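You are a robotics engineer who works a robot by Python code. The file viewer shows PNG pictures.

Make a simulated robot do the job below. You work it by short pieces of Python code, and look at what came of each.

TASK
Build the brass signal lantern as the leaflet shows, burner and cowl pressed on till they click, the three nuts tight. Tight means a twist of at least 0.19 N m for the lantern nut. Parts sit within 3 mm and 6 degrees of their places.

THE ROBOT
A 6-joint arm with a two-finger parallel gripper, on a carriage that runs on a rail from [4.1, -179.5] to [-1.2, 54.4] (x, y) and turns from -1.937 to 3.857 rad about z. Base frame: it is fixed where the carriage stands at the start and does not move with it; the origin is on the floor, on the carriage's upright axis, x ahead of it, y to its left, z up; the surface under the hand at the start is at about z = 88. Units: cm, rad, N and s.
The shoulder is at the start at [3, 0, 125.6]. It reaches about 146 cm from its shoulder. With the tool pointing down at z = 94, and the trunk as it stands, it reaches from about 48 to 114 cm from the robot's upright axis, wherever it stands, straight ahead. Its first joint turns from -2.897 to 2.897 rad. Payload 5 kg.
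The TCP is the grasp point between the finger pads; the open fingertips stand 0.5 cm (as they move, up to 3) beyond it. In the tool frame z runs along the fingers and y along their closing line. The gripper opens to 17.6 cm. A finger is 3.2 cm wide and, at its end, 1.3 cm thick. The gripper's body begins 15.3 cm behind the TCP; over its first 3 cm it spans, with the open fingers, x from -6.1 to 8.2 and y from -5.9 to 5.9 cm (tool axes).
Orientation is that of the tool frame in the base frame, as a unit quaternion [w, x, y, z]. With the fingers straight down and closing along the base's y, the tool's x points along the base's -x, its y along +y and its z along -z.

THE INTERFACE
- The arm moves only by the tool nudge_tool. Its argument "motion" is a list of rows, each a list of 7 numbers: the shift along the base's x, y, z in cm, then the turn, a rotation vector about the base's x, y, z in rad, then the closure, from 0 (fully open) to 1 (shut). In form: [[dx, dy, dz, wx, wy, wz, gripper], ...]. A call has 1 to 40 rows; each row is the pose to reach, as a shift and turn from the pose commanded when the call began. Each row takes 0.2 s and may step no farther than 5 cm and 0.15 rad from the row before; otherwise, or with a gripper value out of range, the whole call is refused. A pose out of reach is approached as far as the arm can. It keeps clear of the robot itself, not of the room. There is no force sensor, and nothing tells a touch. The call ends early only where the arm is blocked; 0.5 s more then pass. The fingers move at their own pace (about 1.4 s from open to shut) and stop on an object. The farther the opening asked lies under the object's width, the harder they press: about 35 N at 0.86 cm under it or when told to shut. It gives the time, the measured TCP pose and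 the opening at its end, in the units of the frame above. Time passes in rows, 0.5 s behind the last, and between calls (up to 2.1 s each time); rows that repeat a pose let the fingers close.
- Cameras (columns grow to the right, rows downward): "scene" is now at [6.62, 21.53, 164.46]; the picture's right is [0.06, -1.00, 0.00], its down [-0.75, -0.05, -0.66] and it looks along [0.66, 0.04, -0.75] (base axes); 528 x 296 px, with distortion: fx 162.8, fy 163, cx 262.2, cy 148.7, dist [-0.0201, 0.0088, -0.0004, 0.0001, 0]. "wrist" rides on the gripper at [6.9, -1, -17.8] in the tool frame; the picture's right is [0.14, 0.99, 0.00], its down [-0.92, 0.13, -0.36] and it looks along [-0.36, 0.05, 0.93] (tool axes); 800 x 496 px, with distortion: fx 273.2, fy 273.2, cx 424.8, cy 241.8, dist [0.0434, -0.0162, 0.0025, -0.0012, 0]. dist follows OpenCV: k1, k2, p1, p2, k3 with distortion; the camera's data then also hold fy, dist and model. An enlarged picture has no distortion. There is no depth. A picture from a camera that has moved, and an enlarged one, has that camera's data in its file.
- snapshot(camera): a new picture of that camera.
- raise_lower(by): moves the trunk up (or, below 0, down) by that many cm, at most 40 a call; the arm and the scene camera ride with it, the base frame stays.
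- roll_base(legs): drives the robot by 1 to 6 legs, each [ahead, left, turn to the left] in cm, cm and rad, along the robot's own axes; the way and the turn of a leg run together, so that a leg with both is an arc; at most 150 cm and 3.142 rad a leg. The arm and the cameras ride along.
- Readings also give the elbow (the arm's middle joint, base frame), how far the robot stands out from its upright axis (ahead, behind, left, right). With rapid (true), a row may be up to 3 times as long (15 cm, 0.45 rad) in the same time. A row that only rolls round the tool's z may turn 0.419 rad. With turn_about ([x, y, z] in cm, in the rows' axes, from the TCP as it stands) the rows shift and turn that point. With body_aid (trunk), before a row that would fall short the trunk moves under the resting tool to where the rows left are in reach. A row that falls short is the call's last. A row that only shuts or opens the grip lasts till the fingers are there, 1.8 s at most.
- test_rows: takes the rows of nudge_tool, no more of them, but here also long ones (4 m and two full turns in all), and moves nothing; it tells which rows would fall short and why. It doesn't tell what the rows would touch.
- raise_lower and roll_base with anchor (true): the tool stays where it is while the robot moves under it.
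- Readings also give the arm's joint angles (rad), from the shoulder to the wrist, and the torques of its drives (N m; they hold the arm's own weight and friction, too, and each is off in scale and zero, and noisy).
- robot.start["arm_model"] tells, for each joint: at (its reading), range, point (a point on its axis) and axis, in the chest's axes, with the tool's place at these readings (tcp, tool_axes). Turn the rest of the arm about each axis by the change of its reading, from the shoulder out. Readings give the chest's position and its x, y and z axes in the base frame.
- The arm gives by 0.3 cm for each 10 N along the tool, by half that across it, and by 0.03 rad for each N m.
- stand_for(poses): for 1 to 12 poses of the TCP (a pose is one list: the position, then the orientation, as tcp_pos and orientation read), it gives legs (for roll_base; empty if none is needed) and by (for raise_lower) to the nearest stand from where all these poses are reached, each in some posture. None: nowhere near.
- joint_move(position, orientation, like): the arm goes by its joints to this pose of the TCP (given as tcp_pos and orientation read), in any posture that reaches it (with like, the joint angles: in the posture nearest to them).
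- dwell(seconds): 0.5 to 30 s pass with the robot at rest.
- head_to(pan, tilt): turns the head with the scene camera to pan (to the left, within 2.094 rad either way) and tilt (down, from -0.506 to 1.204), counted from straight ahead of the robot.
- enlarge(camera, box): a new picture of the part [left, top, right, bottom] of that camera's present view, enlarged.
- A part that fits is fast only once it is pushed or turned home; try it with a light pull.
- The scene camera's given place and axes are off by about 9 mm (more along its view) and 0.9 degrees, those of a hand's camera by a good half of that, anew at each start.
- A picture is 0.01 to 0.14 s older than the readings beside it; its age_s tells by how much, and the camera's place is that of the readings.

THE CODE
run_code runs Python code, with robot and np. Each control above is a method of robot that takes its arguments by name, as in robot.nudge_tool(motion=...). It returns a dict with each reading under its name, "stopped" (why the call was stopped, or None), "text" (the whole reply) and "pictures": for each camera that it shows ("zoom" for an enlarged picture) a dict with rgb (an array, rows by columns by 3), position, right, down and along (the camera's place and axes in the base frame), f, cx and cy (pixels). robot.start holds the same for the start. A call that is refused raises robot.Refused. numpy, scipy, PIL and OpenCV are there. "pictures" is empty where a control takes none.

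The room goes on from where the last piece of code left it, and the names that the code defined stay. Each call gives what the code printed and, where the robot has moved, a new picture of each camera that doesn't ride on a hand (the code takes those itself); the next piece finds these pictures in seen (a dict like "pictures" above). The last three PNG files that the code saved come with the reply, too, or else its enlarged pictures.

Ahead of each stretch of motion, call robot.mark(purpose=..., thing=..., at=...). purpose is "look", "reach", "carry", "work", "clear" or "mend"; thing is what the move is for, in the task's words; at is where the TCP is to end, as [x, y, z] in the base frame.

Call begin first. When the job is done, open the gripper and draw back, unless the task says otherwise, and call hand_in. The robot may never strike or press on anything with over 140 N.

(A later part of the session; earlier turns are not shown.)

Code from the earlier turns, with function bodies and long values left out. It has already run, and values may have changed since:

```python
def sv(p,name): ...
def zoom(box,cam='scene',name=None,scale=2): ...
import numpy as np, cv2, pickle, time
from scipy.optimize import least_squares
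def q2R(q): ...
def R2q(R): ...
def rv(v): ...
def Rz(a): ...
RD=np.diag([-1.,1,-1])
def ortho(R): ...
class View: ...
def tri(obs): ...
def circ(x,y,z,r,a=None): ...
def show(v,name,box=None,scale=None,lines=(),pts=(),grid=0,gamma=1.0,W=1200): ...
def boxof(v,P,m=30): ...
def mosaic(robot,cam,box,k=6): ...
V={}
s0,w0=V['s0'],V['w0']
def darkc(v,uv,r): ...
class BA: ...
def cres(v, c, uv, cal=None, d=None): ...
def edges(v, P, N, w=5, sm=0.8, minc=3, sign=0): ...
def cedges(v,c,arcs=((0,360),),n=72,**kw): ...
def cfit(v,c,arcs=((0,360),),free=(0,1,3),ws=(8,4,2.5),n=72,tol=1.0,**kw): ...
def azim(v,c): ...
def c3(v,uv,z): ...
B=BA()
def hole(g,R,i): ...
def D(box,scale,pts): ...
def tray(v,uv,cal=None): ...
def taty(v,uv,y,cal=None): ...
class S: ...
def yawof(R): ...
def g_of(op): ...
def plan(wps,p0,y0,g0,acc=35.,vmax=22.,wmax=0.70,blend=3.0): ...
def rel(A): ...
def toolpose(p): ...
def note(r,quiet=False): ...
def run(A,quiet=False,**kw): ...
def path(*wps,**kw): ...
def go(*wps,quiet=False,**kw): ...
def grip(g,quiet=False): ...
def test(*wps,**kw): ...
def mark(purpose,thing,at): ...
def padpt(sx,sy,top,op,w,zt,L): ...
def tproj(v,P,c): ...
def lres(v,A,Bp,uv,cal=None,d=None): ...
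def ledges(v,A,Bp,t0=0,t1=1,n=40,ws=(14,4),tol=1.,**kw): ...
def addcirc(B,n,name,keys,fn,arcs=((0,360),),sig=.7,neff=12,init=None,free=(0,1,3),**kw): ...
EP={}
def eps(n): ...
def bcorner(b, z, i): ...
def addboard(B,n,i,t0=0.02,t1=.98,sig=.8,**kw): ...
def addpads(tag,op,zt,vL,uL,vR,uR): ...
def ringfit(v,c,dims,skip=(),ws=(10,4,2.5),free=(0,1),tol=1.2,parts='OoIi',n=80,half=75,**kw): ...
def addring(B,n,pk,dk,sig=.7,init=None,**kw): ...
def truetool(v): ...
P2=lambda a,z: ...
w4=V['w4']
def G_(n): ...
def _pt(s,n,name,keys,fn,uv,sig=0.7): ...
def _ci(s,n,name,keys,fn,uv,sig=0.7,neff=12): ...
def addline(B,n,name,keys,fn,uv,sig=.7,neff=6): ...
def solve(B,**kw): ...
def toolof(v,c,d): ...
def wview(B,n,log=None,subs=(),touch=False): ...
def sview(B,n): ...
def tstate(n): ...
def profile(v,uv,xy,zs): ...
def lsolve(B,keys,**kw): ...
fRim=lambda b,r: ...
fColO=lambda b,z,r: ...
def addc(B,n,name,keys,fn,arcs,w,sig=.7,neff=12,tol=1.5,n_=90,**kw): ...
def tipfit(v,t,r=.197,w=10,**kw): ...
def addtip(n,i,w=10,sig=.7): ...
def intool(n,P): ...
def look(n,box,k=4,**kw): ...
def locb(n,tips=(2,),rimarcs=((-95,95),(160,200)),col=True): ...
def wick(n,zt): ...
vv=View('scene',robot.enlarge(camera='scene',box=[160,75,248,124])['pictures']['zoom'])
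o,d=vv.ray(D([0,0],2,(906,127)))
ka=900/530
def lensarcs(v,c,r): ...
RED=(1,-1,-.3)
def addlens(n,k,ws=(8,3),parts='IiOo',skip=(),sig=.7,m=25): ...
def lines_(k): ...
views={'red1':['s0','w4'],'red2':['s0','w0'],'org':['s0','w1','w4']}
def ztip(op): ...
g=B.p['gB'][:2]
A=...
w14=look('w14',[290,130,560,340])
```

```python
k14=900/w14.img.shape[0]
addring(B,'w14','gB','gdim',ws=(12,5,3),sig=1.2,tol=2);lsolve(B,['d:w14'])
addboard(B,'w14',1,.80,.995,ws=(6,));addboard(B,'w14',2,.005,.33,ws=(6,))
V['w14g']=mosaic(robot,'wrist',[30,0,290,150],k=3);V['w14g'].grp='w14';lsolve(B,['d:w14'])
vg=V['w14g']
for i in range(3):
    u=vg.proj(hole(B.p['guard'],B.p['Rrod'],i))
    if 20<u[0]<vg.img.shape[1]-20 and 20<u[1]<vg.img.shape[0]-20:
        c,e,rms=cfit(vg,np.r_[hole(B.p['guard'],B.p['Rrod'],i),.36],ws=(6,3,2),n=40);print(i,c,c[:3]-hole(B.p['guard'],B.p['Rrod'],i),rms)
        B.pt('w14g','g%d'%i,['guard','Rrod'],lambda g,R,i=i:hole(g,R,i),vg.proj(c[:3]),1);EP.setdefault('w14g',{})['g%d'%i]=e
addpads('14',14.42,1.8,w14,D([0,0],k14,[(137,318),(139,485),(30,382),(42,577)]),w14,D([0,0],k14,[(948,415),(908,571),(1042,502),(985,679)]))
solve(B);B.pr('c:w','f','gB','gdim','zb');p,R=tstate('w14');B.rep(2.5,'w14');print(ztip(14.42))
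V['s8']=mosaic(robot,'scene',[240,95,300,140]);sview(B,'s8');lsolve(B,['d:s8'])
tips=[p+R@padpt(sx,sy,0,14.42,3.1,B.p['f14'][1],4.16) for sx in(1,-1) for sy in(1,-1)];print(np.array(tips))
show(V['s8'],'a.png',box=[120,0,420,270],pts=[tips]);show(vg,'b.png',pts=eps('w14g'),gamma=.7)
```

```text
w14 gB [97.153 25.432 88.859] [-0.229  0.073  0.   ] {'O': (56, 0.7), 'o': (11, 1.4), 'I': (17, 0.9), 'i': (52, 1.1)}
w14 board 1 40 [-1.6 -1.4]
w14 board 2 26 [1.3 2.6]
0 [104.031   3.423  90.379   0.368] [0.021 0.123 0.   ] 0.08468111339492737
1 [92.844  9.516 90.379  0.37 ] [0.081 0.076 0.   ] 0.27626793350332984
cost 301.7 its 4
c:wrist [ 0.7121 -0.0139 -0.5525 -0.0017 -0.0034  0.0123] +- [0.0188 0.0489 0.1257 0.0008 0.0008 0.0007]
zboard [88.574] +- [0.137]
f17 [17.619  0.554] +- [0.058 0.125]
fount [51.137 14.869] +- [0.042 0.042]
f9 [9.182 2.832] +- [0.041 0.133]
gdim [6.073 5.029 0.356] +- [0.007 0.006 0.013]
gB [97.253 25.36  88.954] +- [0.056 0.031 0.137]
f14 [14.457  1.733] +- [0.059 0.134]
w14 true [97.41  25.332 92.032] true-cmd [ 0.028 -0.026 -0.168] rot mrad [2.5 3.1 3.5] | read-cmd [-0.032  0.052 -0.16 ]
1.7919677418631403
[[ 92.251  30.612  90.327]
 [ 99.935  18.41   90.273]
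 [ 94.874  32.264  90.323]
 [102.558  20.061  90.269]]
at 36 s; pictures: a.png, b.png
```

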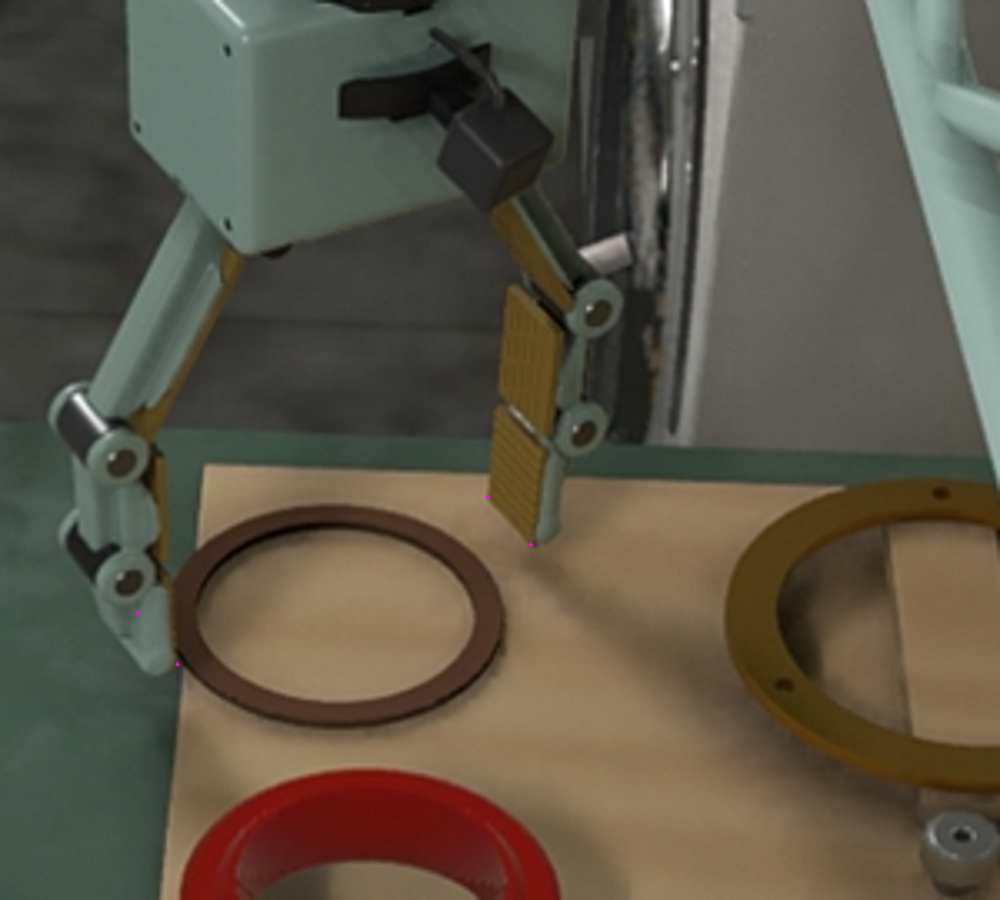

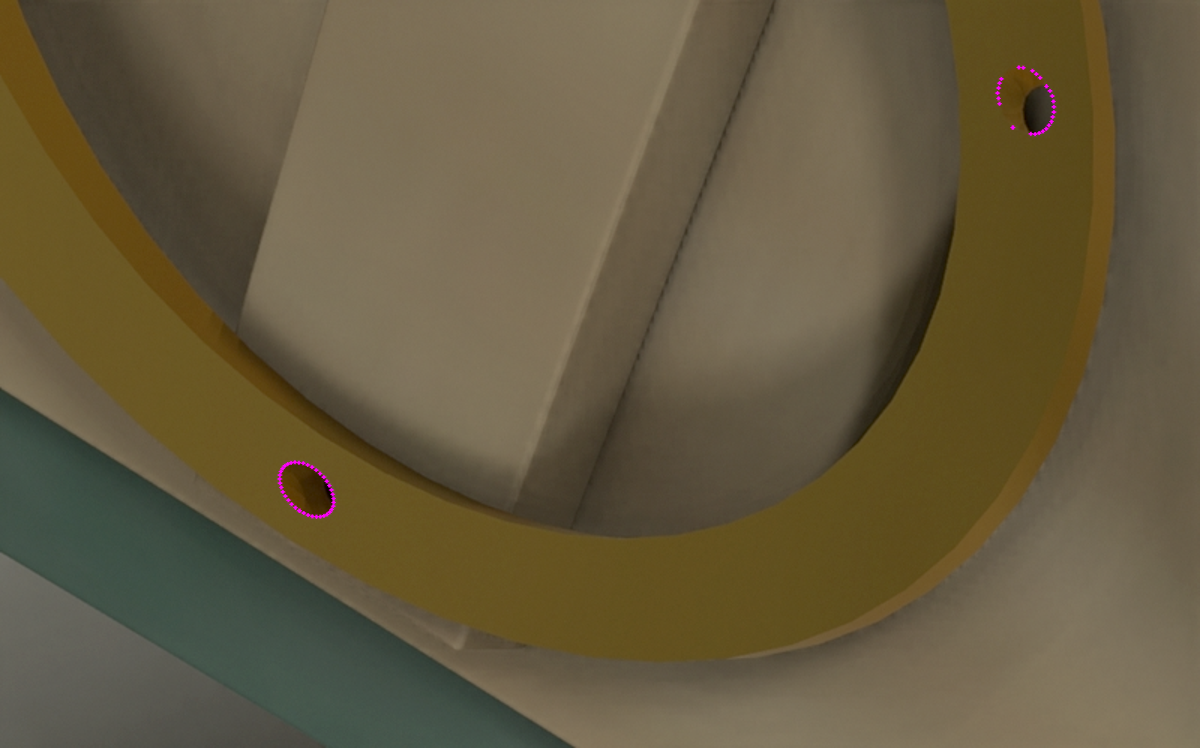

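```python
B.rep(2.2);B.pr('z','guard','base','gA','c:s','d:s')
c,E,info=ringfit(w14,B.p['gB'],B.p['gdim'],free=(0,1,2),ws=(4,3));print(c,info)
```

```text
prior:c:wrist 6 3.43 [ 2.374 -0.046 -1.228 -0.292 -0.563  2.046]
   pad17scene 8 2.31 
   pad9-1 8 3.36 
   pad91 8 4.41 
   pad17-1 8 3.31 
   pad171 8 3.61 
   s0|orgi 28 2.53 
   w4|orgi 19 2.27 
   pad14-1 8 2.69 
   pad141 8 3.11 
c:scene [ 0.2821  0.2068 -0.9237  0.004   0.0109 -0.0106] +- [0.0942 0.1032 0.1078 0.0008 0.0009 0.0006]
d:s0 [ 0.0006  0.0024 -0.0006 -0.      0.0001  0.0002] +- [0.0193 0.019  0.0194 0.0004 0.0003 0.0004]
zsp [94.327] +- [0.135]
guard [96.573  3.14  90.406  0.023] +- [0.058 0.034 0.137 0.002]
znut [89.911] +- [0.138]
zboard [88.574] +- [0.137]
base [ 62.958  63.19  103.08   -0.494] +- [0.035 0.032 0.144 0.002]
zfoot [89.22] +- [0.15]
zspig [92.78] +- [0.14]
zwick [91.293] +- [0.141]
gA [65.899  8.892 89.816] +- [0.041 0.028 0.136]
guarddim [8.294 6.49  0.596] +- [0.015 0.015 0.028]
d:s1 [ 0.0003  0.0006 -0.0002 -0.0001  0.     -0.    ] +- [0.0099 0.0099 0.01   0.0004 0.0003 0.0005]
zcol [90.117] +- [0.141]
d:s2 [0. 0. 0. 0. 0. 0.] +- [0.01   0.01   0.01   0.0005 0.0005 0.0005]
d:s3 [0. 0. 0. 0. 0. 0.] +- [0.01   0.01   0.01   0.0005 0.0005 0.0005]
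d:s3b [0. 0. 0. 0. 0. 0.] +- [0.01   0.01   0.01   0.0005 0.0005 0.0005]
d:s4 [0. 0. 0. 0. 0. 0.] +- [0.01   0.01   0.01   0.0005 0.0005 0.0005]
d:s5 [0. 0. 0. 0. 0. 0.] +- [0.01   0.01   0.01   0.0005 0.0005 0.0005]
d:s6 [0. 0. 0. 0. 0. 0.] +- [0.01   0.01   0.01   0.0005 0.0005 0.0005]
d:s7 [0. 0. 0. 0. 0. 0.] +- [0.01   0.01   0.01   0.0005 0.0005 0.0005]
d:s8 [0. 0. 0. 0. 0. 0.] +- [0.01   0.01   0.01   0.0005 0.0005 0.0005]
[97.248 25.357 88.981] {'O': (56, 0.0), 'o': (11, 0.1), 'I': (17, -0.3), 'i': (52, 0.0)}
at 36 s; pictures: none, as the robot has not moved
```

```python
go(dict(p=S.p+[-.15,.03,-1.07],v=4))
grip(g_of(11.2))
w15=look('w15',[290,130,560,340]);show(w15,'a.png',gamma=.8,grid=100)
V['s9']=mosaic(robot,'scene',[240,95,300,140]);sview(B,'s9');lsolve(B,['d:s9']);show(V['s9'],'b.png',box=[150,90,370,240],gamma=.8)
```

```text
t=36.9 cmd=[97.232 25.388 91.13 ] yaw=32.0 meas=[97.267 25.34  91.23 ] err=[ 0.036 -0.048  0.1  ] rot_err(mrad)=[3.5 3.1 4.8] tcp=[97.31, 25.31, 91.11] open=14.42 stopped=None
   q=[-0.262, 1.08, 0.0, 1.215, 0.003, 0.848, -0.302] tq=[0.5, -76.18, 1.79, -16.49, 0.35, 0.01, -0.03] chest=125.61
t=37.7 cmd=[97.232 25.388 91.13 ] yaw=32.0 meas=[97.272 25.319 91.269] err=[ 0.04  -0.069  0.139] rot_err(mrad)=[1.9 1.8 4.5] tcp=[97.32, 25.3, 91.14] open=12.13 stopped=None
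   q=[-0.262, 1.08, 0.0, 1.215, 0.002, 0.848, -0.3] tq=[-0.82, -74.64, 1.54, -16.01, 0.22, -0.15, 0.11] chest=125.61
at 38 s; pictures: scene, a.png, b.png
```

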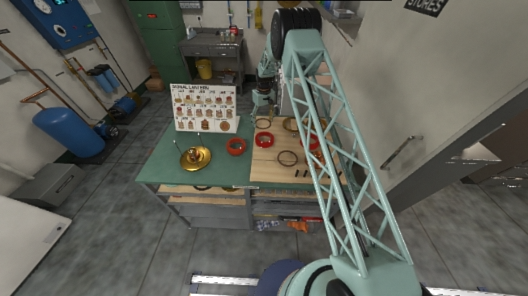

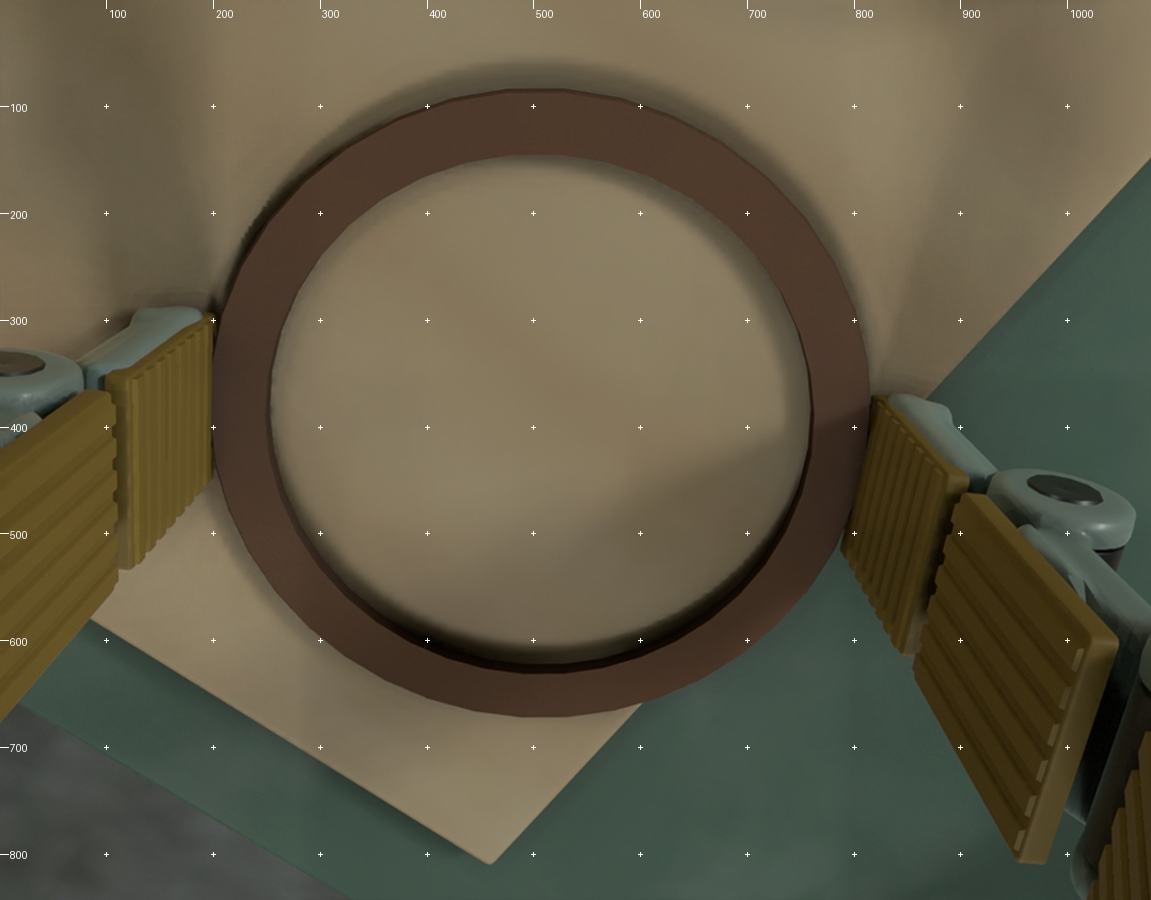

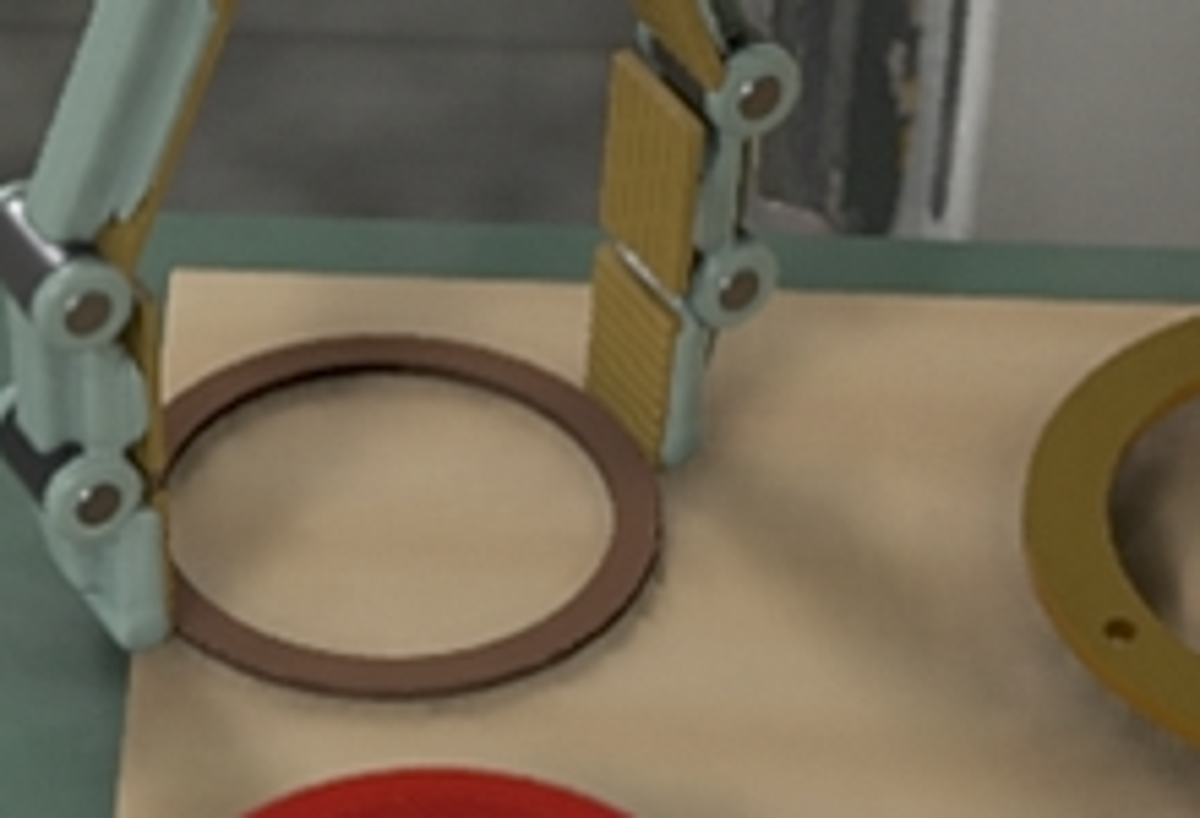

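```python
b=B.p['base']
mark('carry','lower gasket',[b[0],b[1],91.7])
go(dict(p=S.p+[0,0,5],v=8))
w16=look('w16',[290,130,560,340])
def heldring(n,dims,t0,ws=(14,5,3),parts='OoIi',**kw):
    """ring held in the fingers: fit centre (3) and tilt (2) in the tool frame from its outline; t0 = first guess of top centre"""
    v=V[n];p,R=truetool(v); c,E,info=ringfit(v,p+R@np.array(t0),dims,free=(0,1,2),ws=ws,tol=2.5,parts=parts,**kw)
    o,_=v.pose()
    def res(x):
        Rr=rv([x[3],x[4],0]); out=[]
        for k,e in E.items():
            _,d=v.ray(e); ol=Rr.T@(o-x[:3]); dl=d@Rr; z=-dims[2] if k in'oi' else 0
            P=ol+dl*((z-ol[2])/dl[:,2])[:,None]; out.append((np.hypot(P[:,0],P[:,1])-(dims[0] if k in'Oo' else dims[1]))*v.f/np.linalg.norm(P-ol,axis=1))
        return np.concatenate(out)
    s=least_squares(res,np.r_[c,0,0],loss='soft_l1'); x=s.x
    print(n,'level fit',c,'tool',R.T@(c-p),'| free',x[:3],'tool',R.T@(x[:3]-p),'tilt mrad',np.round(x[3:]*1e3,1),'rms',round(np.sqrt(np.mean(res(x)**2)),2),info)
    return c,x,E
c,x,E=heldring('w15',B.p['gdim'],[0,0,2.1]);c,x,E=heldring('w16',B.p['gdim'],[0,0,2.1])
show(w16,'a.png',gamma=.8,pts=[np.concatenate(list(E.values()))])
```

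```text
t=39.0 cmd=[97.232 25.388 96.13 ] yaw=32.0 meas=[97.168 25.296 96.166] err=[-0.064 -0.093  0.036] rot_err(mrad)=[5.  1.3 2.8] tcp=[97.26, 25.43, 96.17] open=12.13 stopped=None
   q=[-0.262, 1.028, 0.0, 1.215, 0.005, 0.899, -0.302] tq=[-0.15, -73.74, 2.03, -16.74, 0.14, -0.09, -0.04] chest=125.61
w15 level fit [97.245 25.287 88.963] tool [ 0.053 -0.014  2.219] | free [97.242 25.296 88.964] tool [ 0.05  -0.005  2.218] tilt mrad [-4.9 -1. ] rms 0.58 {'O': (60, -0.1), 'o': (11, 0.1), 'I': (17, -0.2), 'i': (45, 0.2)}
w16 level fit [97.179 25.344 93.954] tool [ 0.053 -0.012  2.206] | free [97.18  25.344 93.959] tool [ 0.053 -0.012  2.201] tilt mrad [-1.7  1.5] rms 0.49 {'O': (62, -0.2), 'o': (12, -0.3), 'I': (17, -0.0), 'i': (57, 0.3)}
at 39 s; pictures: scene, a.png
```

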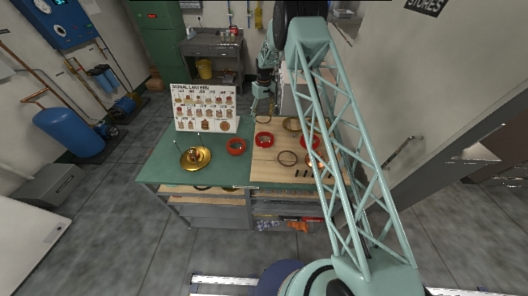

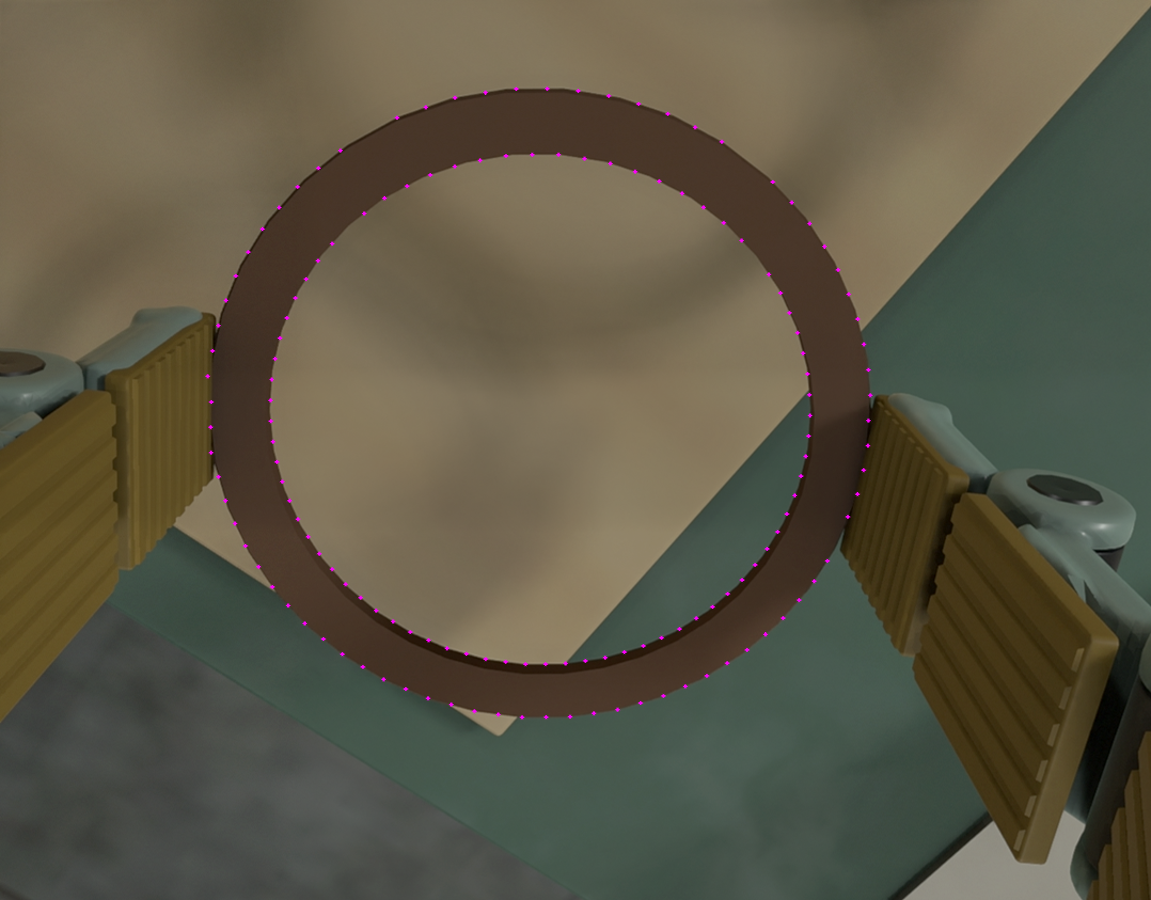

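```python
off=np.array([.053,-.012,0]);b=B.p['base']
tg=np.r_[b[:2],93.2]-Rz(S.yaw)@RD@off
go(dict(p=S.p+[-1,0,5],b=3),dict(p=[74,34,109.5],b=9),dict(p=np.r_[tg[:2],110],b=2.5),dict(p=np.r_[tg[:2],105.5],v=7,b=1),dict(p=tg,v=12))
w17=look('w17',[280,50,560,340]);p,R=locb('w17',col=False,rimarcs=((-75,75),(160,200)))
c,x,E=heldring('w17',B.p['gdim'],[.053,-.012,2.21],ws=(4,3));print('gasket-base',x[:2]-B.p['base'][:2])
show(w17,'a.png',gamma=.8,pts=[np.concatenate(list(E.values()))]+eps('w17'))
```

```text
t=44.6 cmd=[62.997 63.229 93.2  ] yaw=32.0 meas=[62.917 63.361 93.148] err=[-0.08   0.133 -0.052] rot_err(mrad)=[-0.2  2.   2.4] tcp=[63.06, 63.27, 93.19] open=12.13 stopped=None
   q=[-0.812, 0.93, 0.0, 1.548, 0.002, 0.665, 0.25] tq=[-0.24, -69.36, 1.8, -14.36, 0.14, 0.25, 0.09] chest=125.61
  w17 tip2: shift [-0.042 -0.023] 40 0.42
  w17 rim: 47/47 shift [-0.042 -0.029  0.008]
w17 true [63.048 63.324 93.158] true-cmd [ 0.051  0.096 -0.042] rot mrad [0.7 1.3 2.2] | read-cmd [ 0.063  0.041 -0.01 ]
w17 level fit [63.01  63.283 90.951] tool [ 0.053 -0.018  2.207] | free [63.01  63.283 90.966] tool [ 0.052 -0.018  2.191] tilt mrad [-2.6  3.6] rms 0.61 {'O': (61, -0.2), 'o': (10, 0.0), 'I': (17, -0.3), 'i': (54, 0.3)}
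gasket-base [0.052 0.092]
at 45 s; pictures: scene, a.png
```

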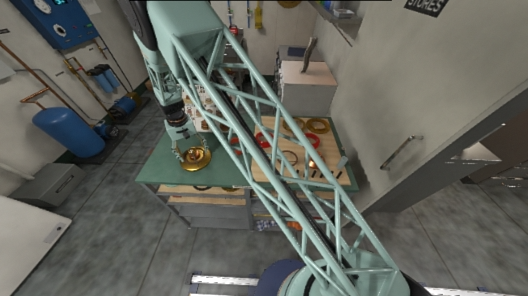

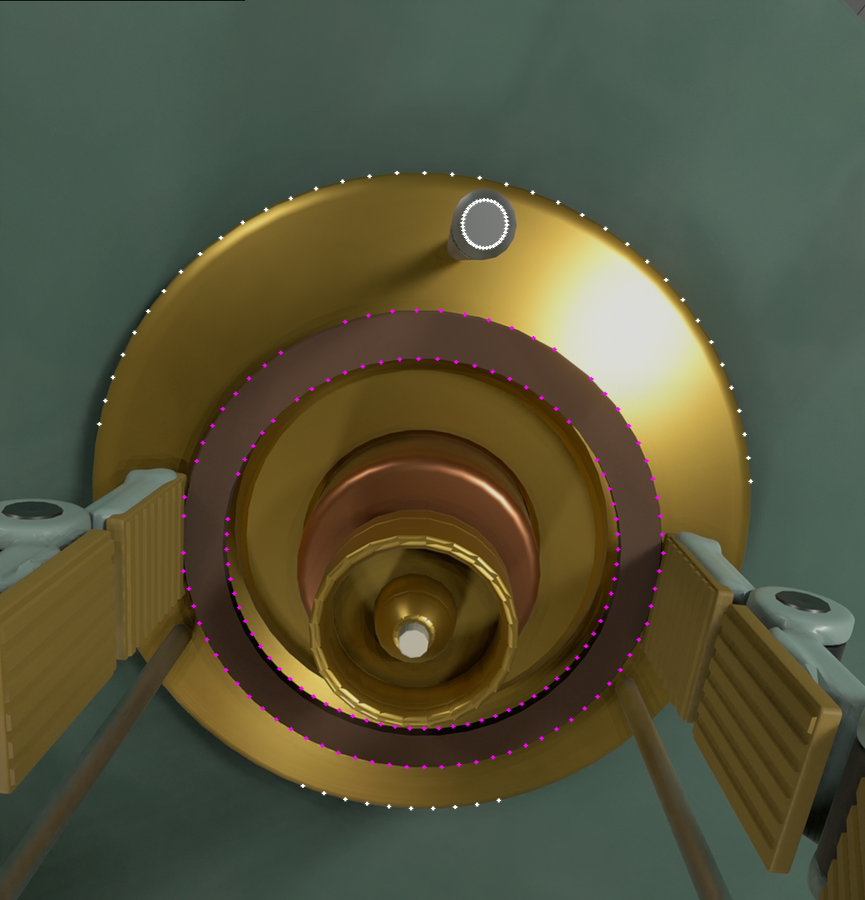

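```python
V['w17w']=mosaic(robot,'wrist',[350,210,483,292],k=6);V['w17w'].grp='w17'
go(dict(p=S.p+[-.05,-.09,-1.37],v=3))
mark('clear','lower gasket',np.r_[S.p[:2],108])
grip(g_of(13.2))
w18=look('w18',[280,30,560,340],touch=True);p,R=locb('w18',col=False,rimarcs=((-75,75),(160,200)))
c,E,info=ringfit(w18,np.r_[B.p['base'][:2],89.58],B.p['gdim'],free=(0,1,2),ws=(6,3),parts='Oo');print(c,c[:2]-B.p['base'][:2],info)
show(w18,'a.png',gamma=.8,pts=[np.concatenate(list(E.values()))]+eps('w18'))
```

```text
t=45.5 cmd=[62.947 63.139 91.83 ] yaw=32.0 meas=[62.95  63.034 91.928] err=[ 0.004 -0.104  0.098] rot_err(mrad)=[0.9 1.2 2.8] tcp=[62.95, 63.09, 91.87] open=12.13 stopped=None
   q=[-0.812, 0.944, 0.0, 1.553, 0.002, 0.646, 0.25] tq=[0.64, -66.04, 1.19, -14.02, 0.34, -0.52, -0.13] chest=125.62
t=46.3 cmd=[62.947 63.139 91.83 ] yaw=32.0 meas=[62.845 63.01  91.862] err=[-0.102 -0.129  0.032] rot_err(mrad)=[2.  3.3 2.3] tcp=[62.96, 63.14, 91.81] open=13.2 stopped=None
   q=[-0.812, 0.944, 0.0, 1.553, 0.002, 0.646, 0.25] tq=[-0.09, -68.93, 1.21, -14.85, 0.28, 0.0, 0.01] chest=125.61
  w18 tip2: shift [-0.008 -0.064] 25 0.46
  w18 rim: 47/47 shift [-0.005 -0.03   0.031]
w18 true [62.938 63.137 91.762] true-cmd [-0.008 -0.001 -0.068] rot mrad [1.  1.4 1.6] | read-cmd [ 0.013  0.001 -0.02 ]
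[62.891 63.121 89.66 ] [-0.067 -0.069] {'O': (54, 0.0), 'o': (10, -0.1)}
at 46 s; pictures: scene, a.png
```

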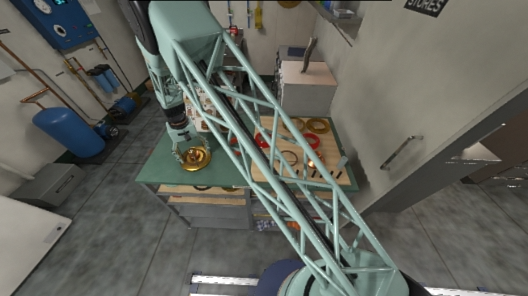

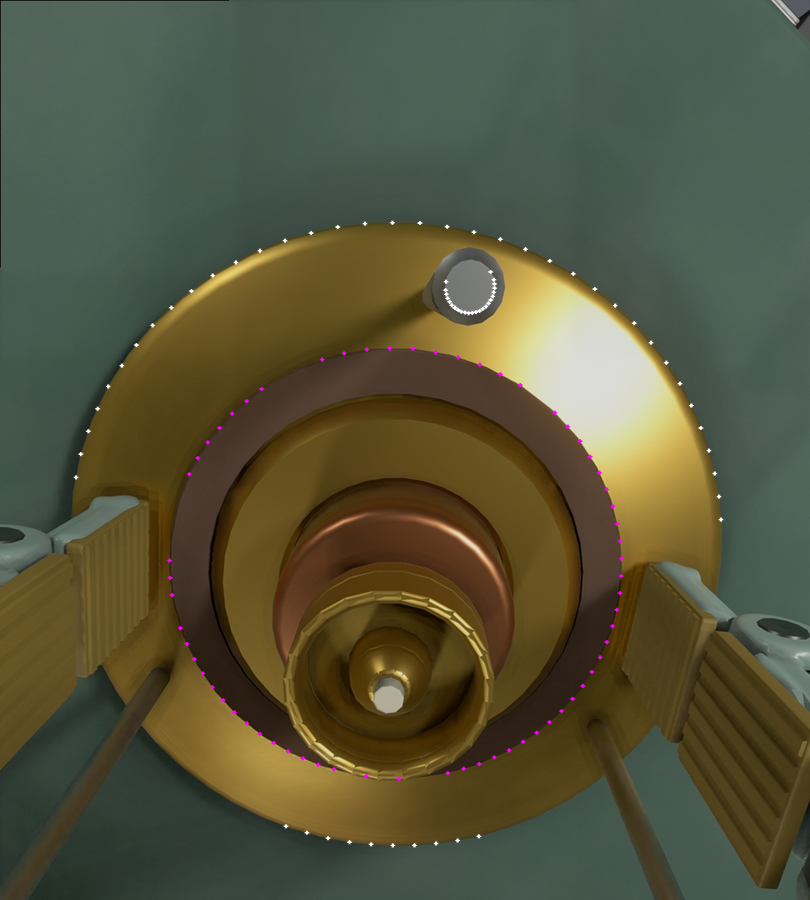

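```python
B.par('rtip',[.19])
fTip=lambda g,R,r,i:np.r_[hole(g,R,i),r[0]]
def addtip(n,i,w=10,sig=.5):
    v=V[n];t=hole(B.p['base'],B.p['Rrod'],i); c,e,rms=tipfit(v,t,r=B.p['rtip'][0],w=w)
    c,e,rms=cfit(v,c,ws=(3,2),n=40,minc=1.5); print(f'  {n} tip{i}: shift',c[:2]-t[:2],'r',round(c[3],4),len(e),round(rms,2),'dist',round(v.pose()[0][2]-t[2],2))
    if len(e)>20: B.ci(n,'tip%d'%i,['base','Rrod','rtip'],lambda g,R,r:fTip(g,R,r,i),e,sig,12); EP.setdefault(n,{})['tip%d'%i]=e
    return c
for n in('w4b','w5','w10','w11','w12','w13','w17','w18'): addtip(n,2,4)
for i in range(3): B.pt('s0','tip%d'%i,['base','Rrod'],lambda g,R,i=i:hole(g,R,i),tips_s[i] if 'tips_s' in globals() else D([220,150],3.4,[(560,61),(61,217),(407,420)])[i],1.5)
solve(B);B.pr('c:w','base','rtip','z','Rrod','rim');B.rep(2.5)
for n in('w17','w18'): tstate(n)
print(ringfit(w18,np.r_[B.p['base'][:2],89.58],B.p['gdim'],free=(0,1,2),ws=(6,3),parts='Oo')[0])
```

```text
w4b tip2: shift [ 0.002 -0.002] r 0.1974 40 0.04 dist 25.36
  w5 tip2: shift [-0.001 -0.001] r 0.1986 40 0.09 dist 10.34
  w10 tip2: shift [ 0.001 -0.   ] r 0.1985 40 0.06 dist 13.59
  w11 tip2: shift [-0.  0.] r 0.1985 40 0.06 dist 12.94
  w12 tip2: shift [0. 0.] r 0.1986 40 0.07 dist 11.88
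  w13 tip2: shift [0. 0.] r 0.1986 40 0.06 dist 12.38
  w17 tip2: shift [-0.  0.] r 0.199 40 0.14 dist 8.38
  w18 tip2: shift [-0.003 -0.004] r 0.1992 40 0.17 dist 6.99
cost 316.6 its 3
c:wrist [ 0.7116 -0.0163 -0.5505 -0.0018 -0.0034  0.0123] +- [0.0176 0.0486 0.1257 0.0008 0.0007 0.0007]
zsp [94.33] +- [0.135]
Rrod [7.398] +- [0.009]
znut [89.914] +- [0.138]
zboard [88.578] +- [0.137]
base [ 62.95   63.183 103.131  -0.493] +- [0.033 0.029 0.148 0.001]
zfoot [89.236] +- [0.149]
zspig [92.783] +- [0.14]
zwick [91.299] +- [0.141]
zcol [90.13] +- [0.14]
rim [88.897  8.995] +- [0.142 0.014]
rtip [0.198] +- [0.001]
   prior:c:wrist 6 3.42 [ 2.372 -0.054 -1.223 -0.306 -0.56   2.043]
   pad9-1 8 3.37 
   pad91 8 4.42 
   pad17-1 8 3.32 
   pad171 8 3.62 
   s0|orgi 28 2.55 
   pad14-1 8 2.69 
   pad141 8 3.11 
w17 true [63.041 63.316 93.166] true-cmd [ 0.044  0.087 -0.034] rot mrad [0.8 1.3 2.3] | read-cmd [ 0.063  0.041 -0.01 ]
w18 true [62.932 63.131 91.771] true-cmd [-0.014 -0.008 -0.059] rot mrad [0.8 1.6 1.6] | read-cmd [ 0.013  0.001 -0.02 ]
[62.884 63.114 89.668]
at 46 s; pictures: none, as the robot has not moved
```

```python
g=B.p['red1'].copy()
mark('reach','lower red lens',np.r_[g,91.8])
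A=path(dict(p=np.r_[S.p[:2],108.5],b=2.5),dict(p=[66,53,108.5],g=g_of(14.6),b=3),dict(p=[75,32,107],b=6),dict(p=np.r_[g,102],b=3),dict(p=np.r_[g,91.8],v=8))
run(A)
w19=look('w19',[280,130,560,340]);show(w19,'a.png',lines=lines_('red1'),gamma=.7)
```

```text
t=51.6 cmd=[79.58  23.257 91.8  ] yaw=32.0 meas=[79.5   23.259 91.818] err=[-0.08   0.003  0.018] rot_err(mrad)=[-0.2  2.   3.9] tcp=[79.47, 23.36, 91.65] open=14.6 stopped=None
   q=[-0.297, 0.878, 0.0, 1.745, -0.002, 0.522, -0.264] tq=[0.35, -63.8, 1.89, -11.88, 0.33, -0.1, 0.01] chest=125.62
at 52 s; pictures: scene, a.png
```

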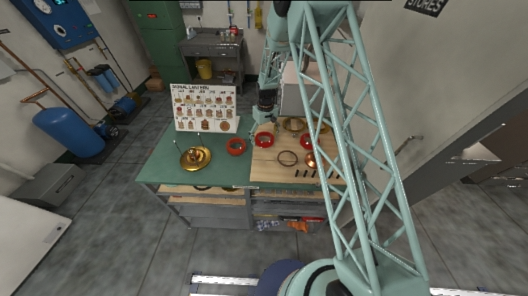

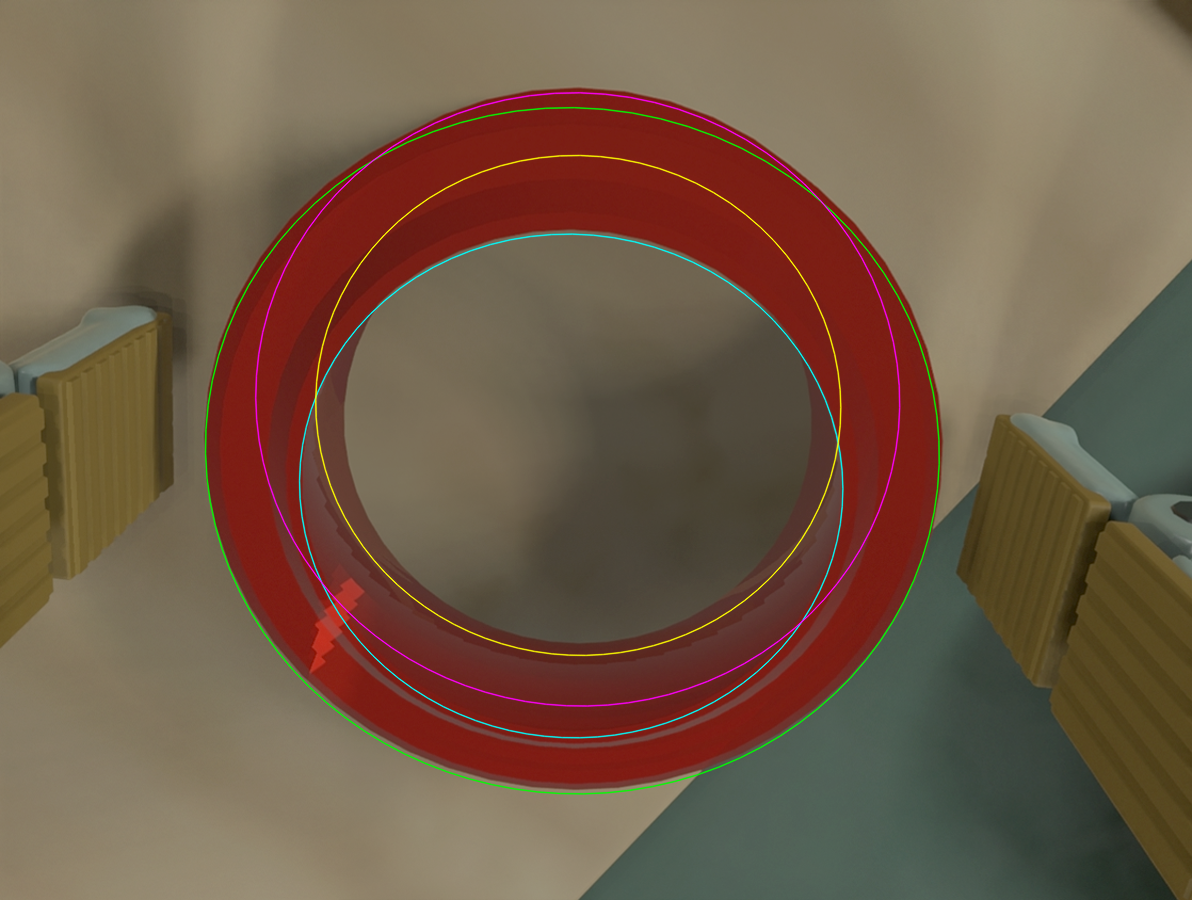

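```python
grip(g_of(11.2))
w20=look('w20',[310,140,540,320]);p,R=truetool(w20)
def heldlens(n,dk,zb,xy0=(0,0),show_=None):
    """zb: tool z of the lens bottom; dk: dims rel. to bottom (lip z, r, outer z, r)"""
    v=V[n];p,R=truetool(v); P=p+R@[xy0[0],xy0[1],zb]; c=np.array([P[0],P[1],P[2]+dk[0],dk[1]]); a,h=lensarcs(v,c,c[3])
    cI,eI,r1=cfit(v,c,[(a-h+3,a+h-3)],ws=(12,4,2.5),free=(0,1),col=RED,minc=2.5,tol=1.5,n=140)
    c=np.array([cI[0],cI[1],P[2]+dk[2],dk[3]])
    cO,eO,r2=cfit(v,c,[(a+115,a+245)],ws=(6,3),free=(0,1),col=-np.array(RED),minc=2.5,tol=1.5,n=100)
    print(n,'lip',cI,intool(n,cI),len(eI),round(r1,2),'outer',cO,intool(n,cO),len(eO),round(r2,2)); return cI,cO,np.r_[eI,eO]
zb=p[2]-88.58;print(zb); d1=B.p['red1d'];RD_=[d1[0]-88.58,d1[1],d1[4]-88.58,d1[5]];print(RD_)
cI,cO,e=heldlens('w20',RD_,zb)
off=(intool('w20',cI)+intool('w20',cO))/2*[1,1,0];b=B.p['base']
tg=np.r_[b[:2],94.0]-Rz(S.yaw)@RD@off-[.03,.08,0]
mark('carry','lower red lens',np.r_[tg[:2],92.8])
go(dict(p=S.p+[0,0,9],b=5),dict(p=[71,41,110.5],b=8),dict(p=np.r_[tg[:2],110.5],b=2.5),dict(p=np.r_[tg[:2],106],v=7,b=1),dict(p=tg,v=12))
w21=look('w21',[280,50,560,340]);p,R=locb('w21',col=False,rimarcs=((-75,75),))
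cI,cO,e=heldlens('w21',RD_,zb);print('lens-base',(cI+cO)[:2]/2-B.p['base'][:2])
show(w21,'a.png',gamma=.8,pts=[e]+eps('w21'))
```

```text
t=52.5 cmd=[79.58  23.257 91.8  ] yaw=32.0 meas=[79.505 23.26  91.84 ] err=[-0.075  0.003  0.04 ] rot_err(mrad)=[-0.2  1.7  4.1] tcp=[79.47, 23.36, 91.67] open=12.08 stopped=None
   q=[-0.297, 0.876, 0.0, 1.745, -0.002, 0.522, -0.264] tq=[-0.42, -63.83, 1.72, -12.24, 0.11, 0.31, 0.09] chest=125.61
3.1695706325201627
[np.float64(4.155447120165661), np.float64(4.311441437707701), np.float64(3.3951988512046825), np.float64(6.026134476548837)]
w20 lip [79.5   23.29  92.735  4.311] [ 0.011 -0.014 -0.986] 38 0.46 outer [79.454 23.265 91.975  6.026] [ 0.062 -0.01  -0.226] 36 0.27
t=57.7 cmd=[62.945 63.133 94.   ] yaw=32.0 meas=[62.869 63.15  93.899] err=[-0.075  0.017 -0.101] rot_err(mrad)=[-0.2  2.   2.1] tcp=[62.84, 63.27, 93.79] open=12.08 stopped=None
   q=[-0.813, 0.922, 0.0, 1.552, 0.0, 0.672, 0.251] tq=[0.53, -70.49, 2.3, -16.0, 0.31, 0.18, -0.06] chest=125.61
  w21 tip2: shift [ 0.009 -0.047] r 0.1975 40 0.12 dist 9.04
  w21 rim: 37/37 shift [-0.011 -0.039 -0.006]
w21 true [62.863 63.245 93.877] true-cmd [-0.081  0.113 -0.123] rot mrad [-0.8  1.9  1.8] | read-cmd [-0.105  0.137 -0.21 ]
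w21 lip [62.864 63.23  94.863  4.311] [ 0.009 -0.013 -0.986] 38 0.38 outer [62.826 63.201 94.103  6.026] [ 0.056 -0.018 -0.226] 36 0.29
lens-base [-0.105  0.033]
at 58 s; pictures: scene, a.png
```

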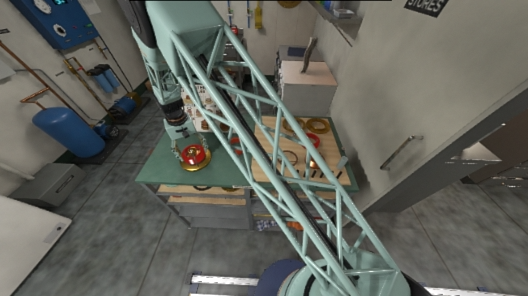

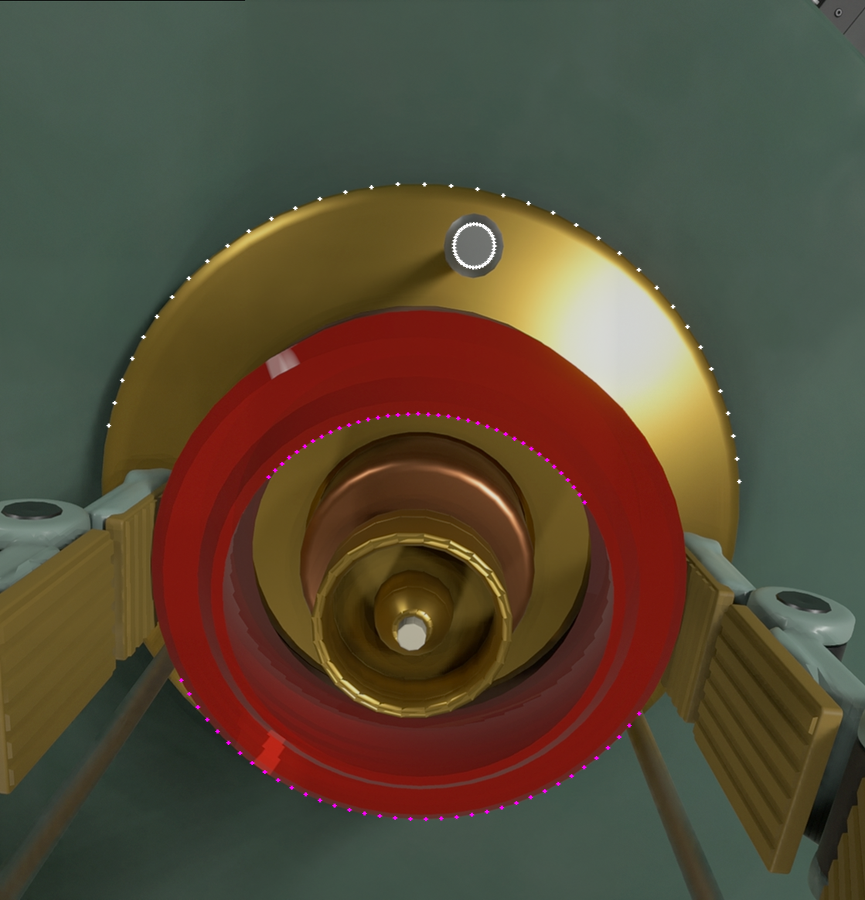

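```python
go(dict(p=S.p+[.09,-.04,-1.2],v=3))
mark('clear','lower red lens',np.r_[S.p[:2],108.5])
grip(g_of(13.3))
w22=look('w22',[280,40,560,340],touch=True);p,R=locb('w22',col=False,rimarcs=((-75,75),))
def placedlens(n,dk,z0):
    v=V[n];b=B.p['base'];c=np.array([b[0],b[1],z0+dk[0],dk[1]]); a,h=lensarcs(v,c,c[3])
    cI,eI,r1=cfit(v,c,[(a-h+3,a+h-3)],ws=(12,4,2.5),free=(0,1),col=RED,minc=2.5,tol=1.5,n=140)
    c=np.array([b[0],b[1],z0+dk[2],dk[3]]);cO,eO,r2=cfit(v,c,[(a+70,a+290)],ws=(10,4,2.5),free=(0,1,2),col=-np.array(RED),minc=2.5,tol=1.5,n=100)
    print(n,'lip',cI[:2]-b[:2],len(eI),round(r1,2),'outer',cO[:2]-b[:2],'bottom z',round(cO[2]-dk[2],3),len(eO),round(r2,2)); return np.r_[eI,eO]
e=placedlens('w22',RD_,89.62);show(w22,'a.png',gamma=.8,pts=[e]+eps('w22'))
```

```text
t=58.4 cmd=[63.035 63.093 92.8  ] yaw=32.0 meas=[63.025 63.179 92.894] err=[-0.01   0.087  0.094] rot_err(mrad)=[-0.4  0.9  0.8] tcp=[63.03, 63.13, 92.86] open=12.08 stopped=None
   q=[-0.81, 0.934, 0.0, 1.55, 0.0, 0.661, 0.25] tq=[0.49, -65.41, 2.32, -14.4, 0.34, -0.09, -0.03] chest=125.62
t=59.2 cmd=[63.035 63.093 92.8  ] yaw=32.0 meas=[63.009 63.087 92.77 ] err=[-0.026 -0.005 -0.03 ] rot_err(mrad)=[-2.   2.   2.1] tcp=[63.04, 63.2, 92.65] open=13.23 stopped=None
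   q=[-0.81, 0.935, 0.0, 1.55, 0.0, 0.658, 0.25] tq=[0.34, -68.92, 2.63, -14.76, 0.27, 0.11, -0.07] chest=125.61
  w22 tip2: shift [0.011 0.038] r 0.1986 40 0.14 dist 7.88
  w22 rim: 37/37 shift [0.012 0.039 0.01 ]
w22 true [63.021 63.127 92.679] true-cmd [-0.014  0.034 -0.121] rot mrad [-0.8  1.4  2.3] | read-cmd [ 0.005  0.107 -0.15 ]
w22 lip [ 0.071 -0.068] 38 0.23 outer [-0.011 -0.124] bottom z 89.773 60 0.21
at 59 s; pictures: scene, a.png
```

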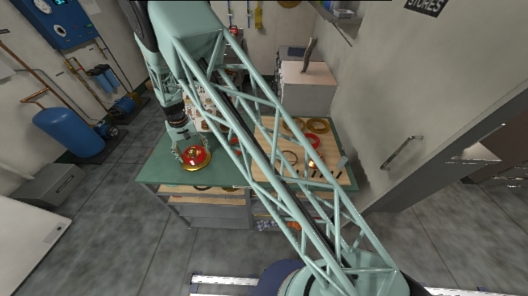

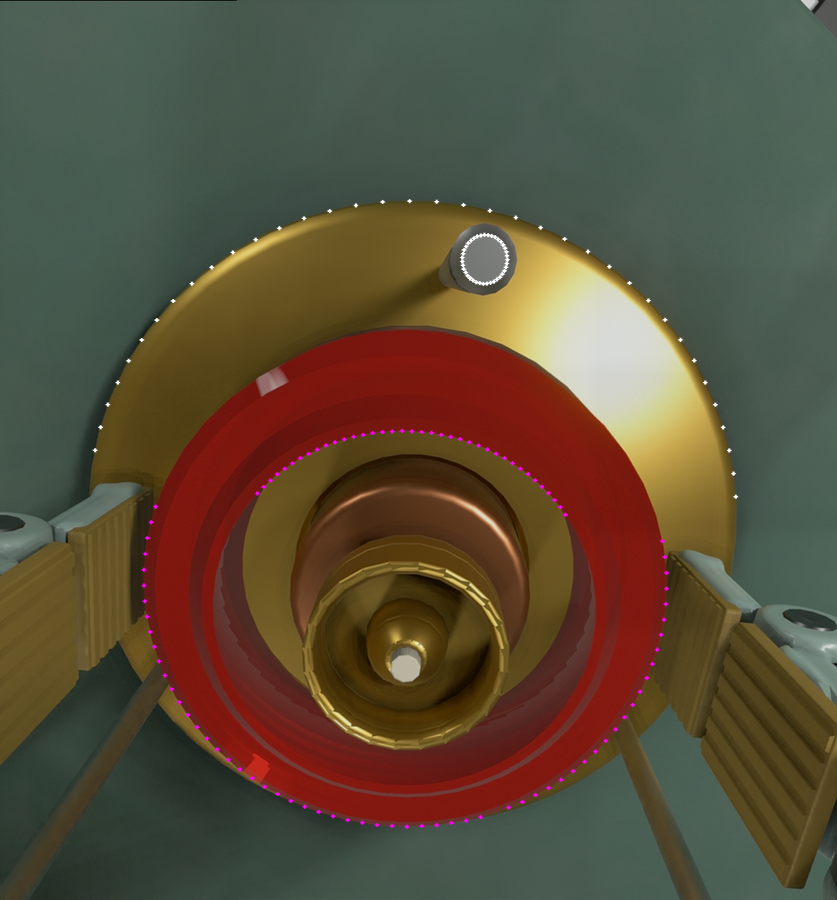

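```python
g=B.p['org'].copy();print(g,B.p['orgd'])
mark('reach','orange lens',np.r_[g,90.9])
A=path(dict(p=np.r_[S.p[:2],108.5],b=2.5),dict(p=[67.5,52,108.5],g=g_of(14.8),b=3),dict(p=np.r_[g,106],b=4),dict(p=np.r_[g,98],v=12,b=1),dict(p=np.r_[g,90.9],v=8))
run(A)
w23=look('w23',[280,130,560,340]);show(w23,'a.png',lines=lines_('org'),gamma=.7)
```

```text
[72.928 40.579] [92.196  4.292 87.971  4.793 91.71   5.725 88.     6.   ]
t=63.9 cmd=[72.928 40.579 90.9  ] yaw=32.0 meas=[72.932 40.517 90.917] err=[ 0.004 -0.063  0.017] rot_err(mrad)=[-0.9 -2.1  2.1] tcp=[72.84, 40.51, 90.85] open=14.77 stopped=None
   q=[-0.525, 0.894, 0.0, 1.724, -0.003, 0.522, -0.031] tq=[0.56, -64.19, 1.77, -12.34, 0.36, -0.09, 0.06] chest=125.61
at 64 s; pictures: scene, a.png
```

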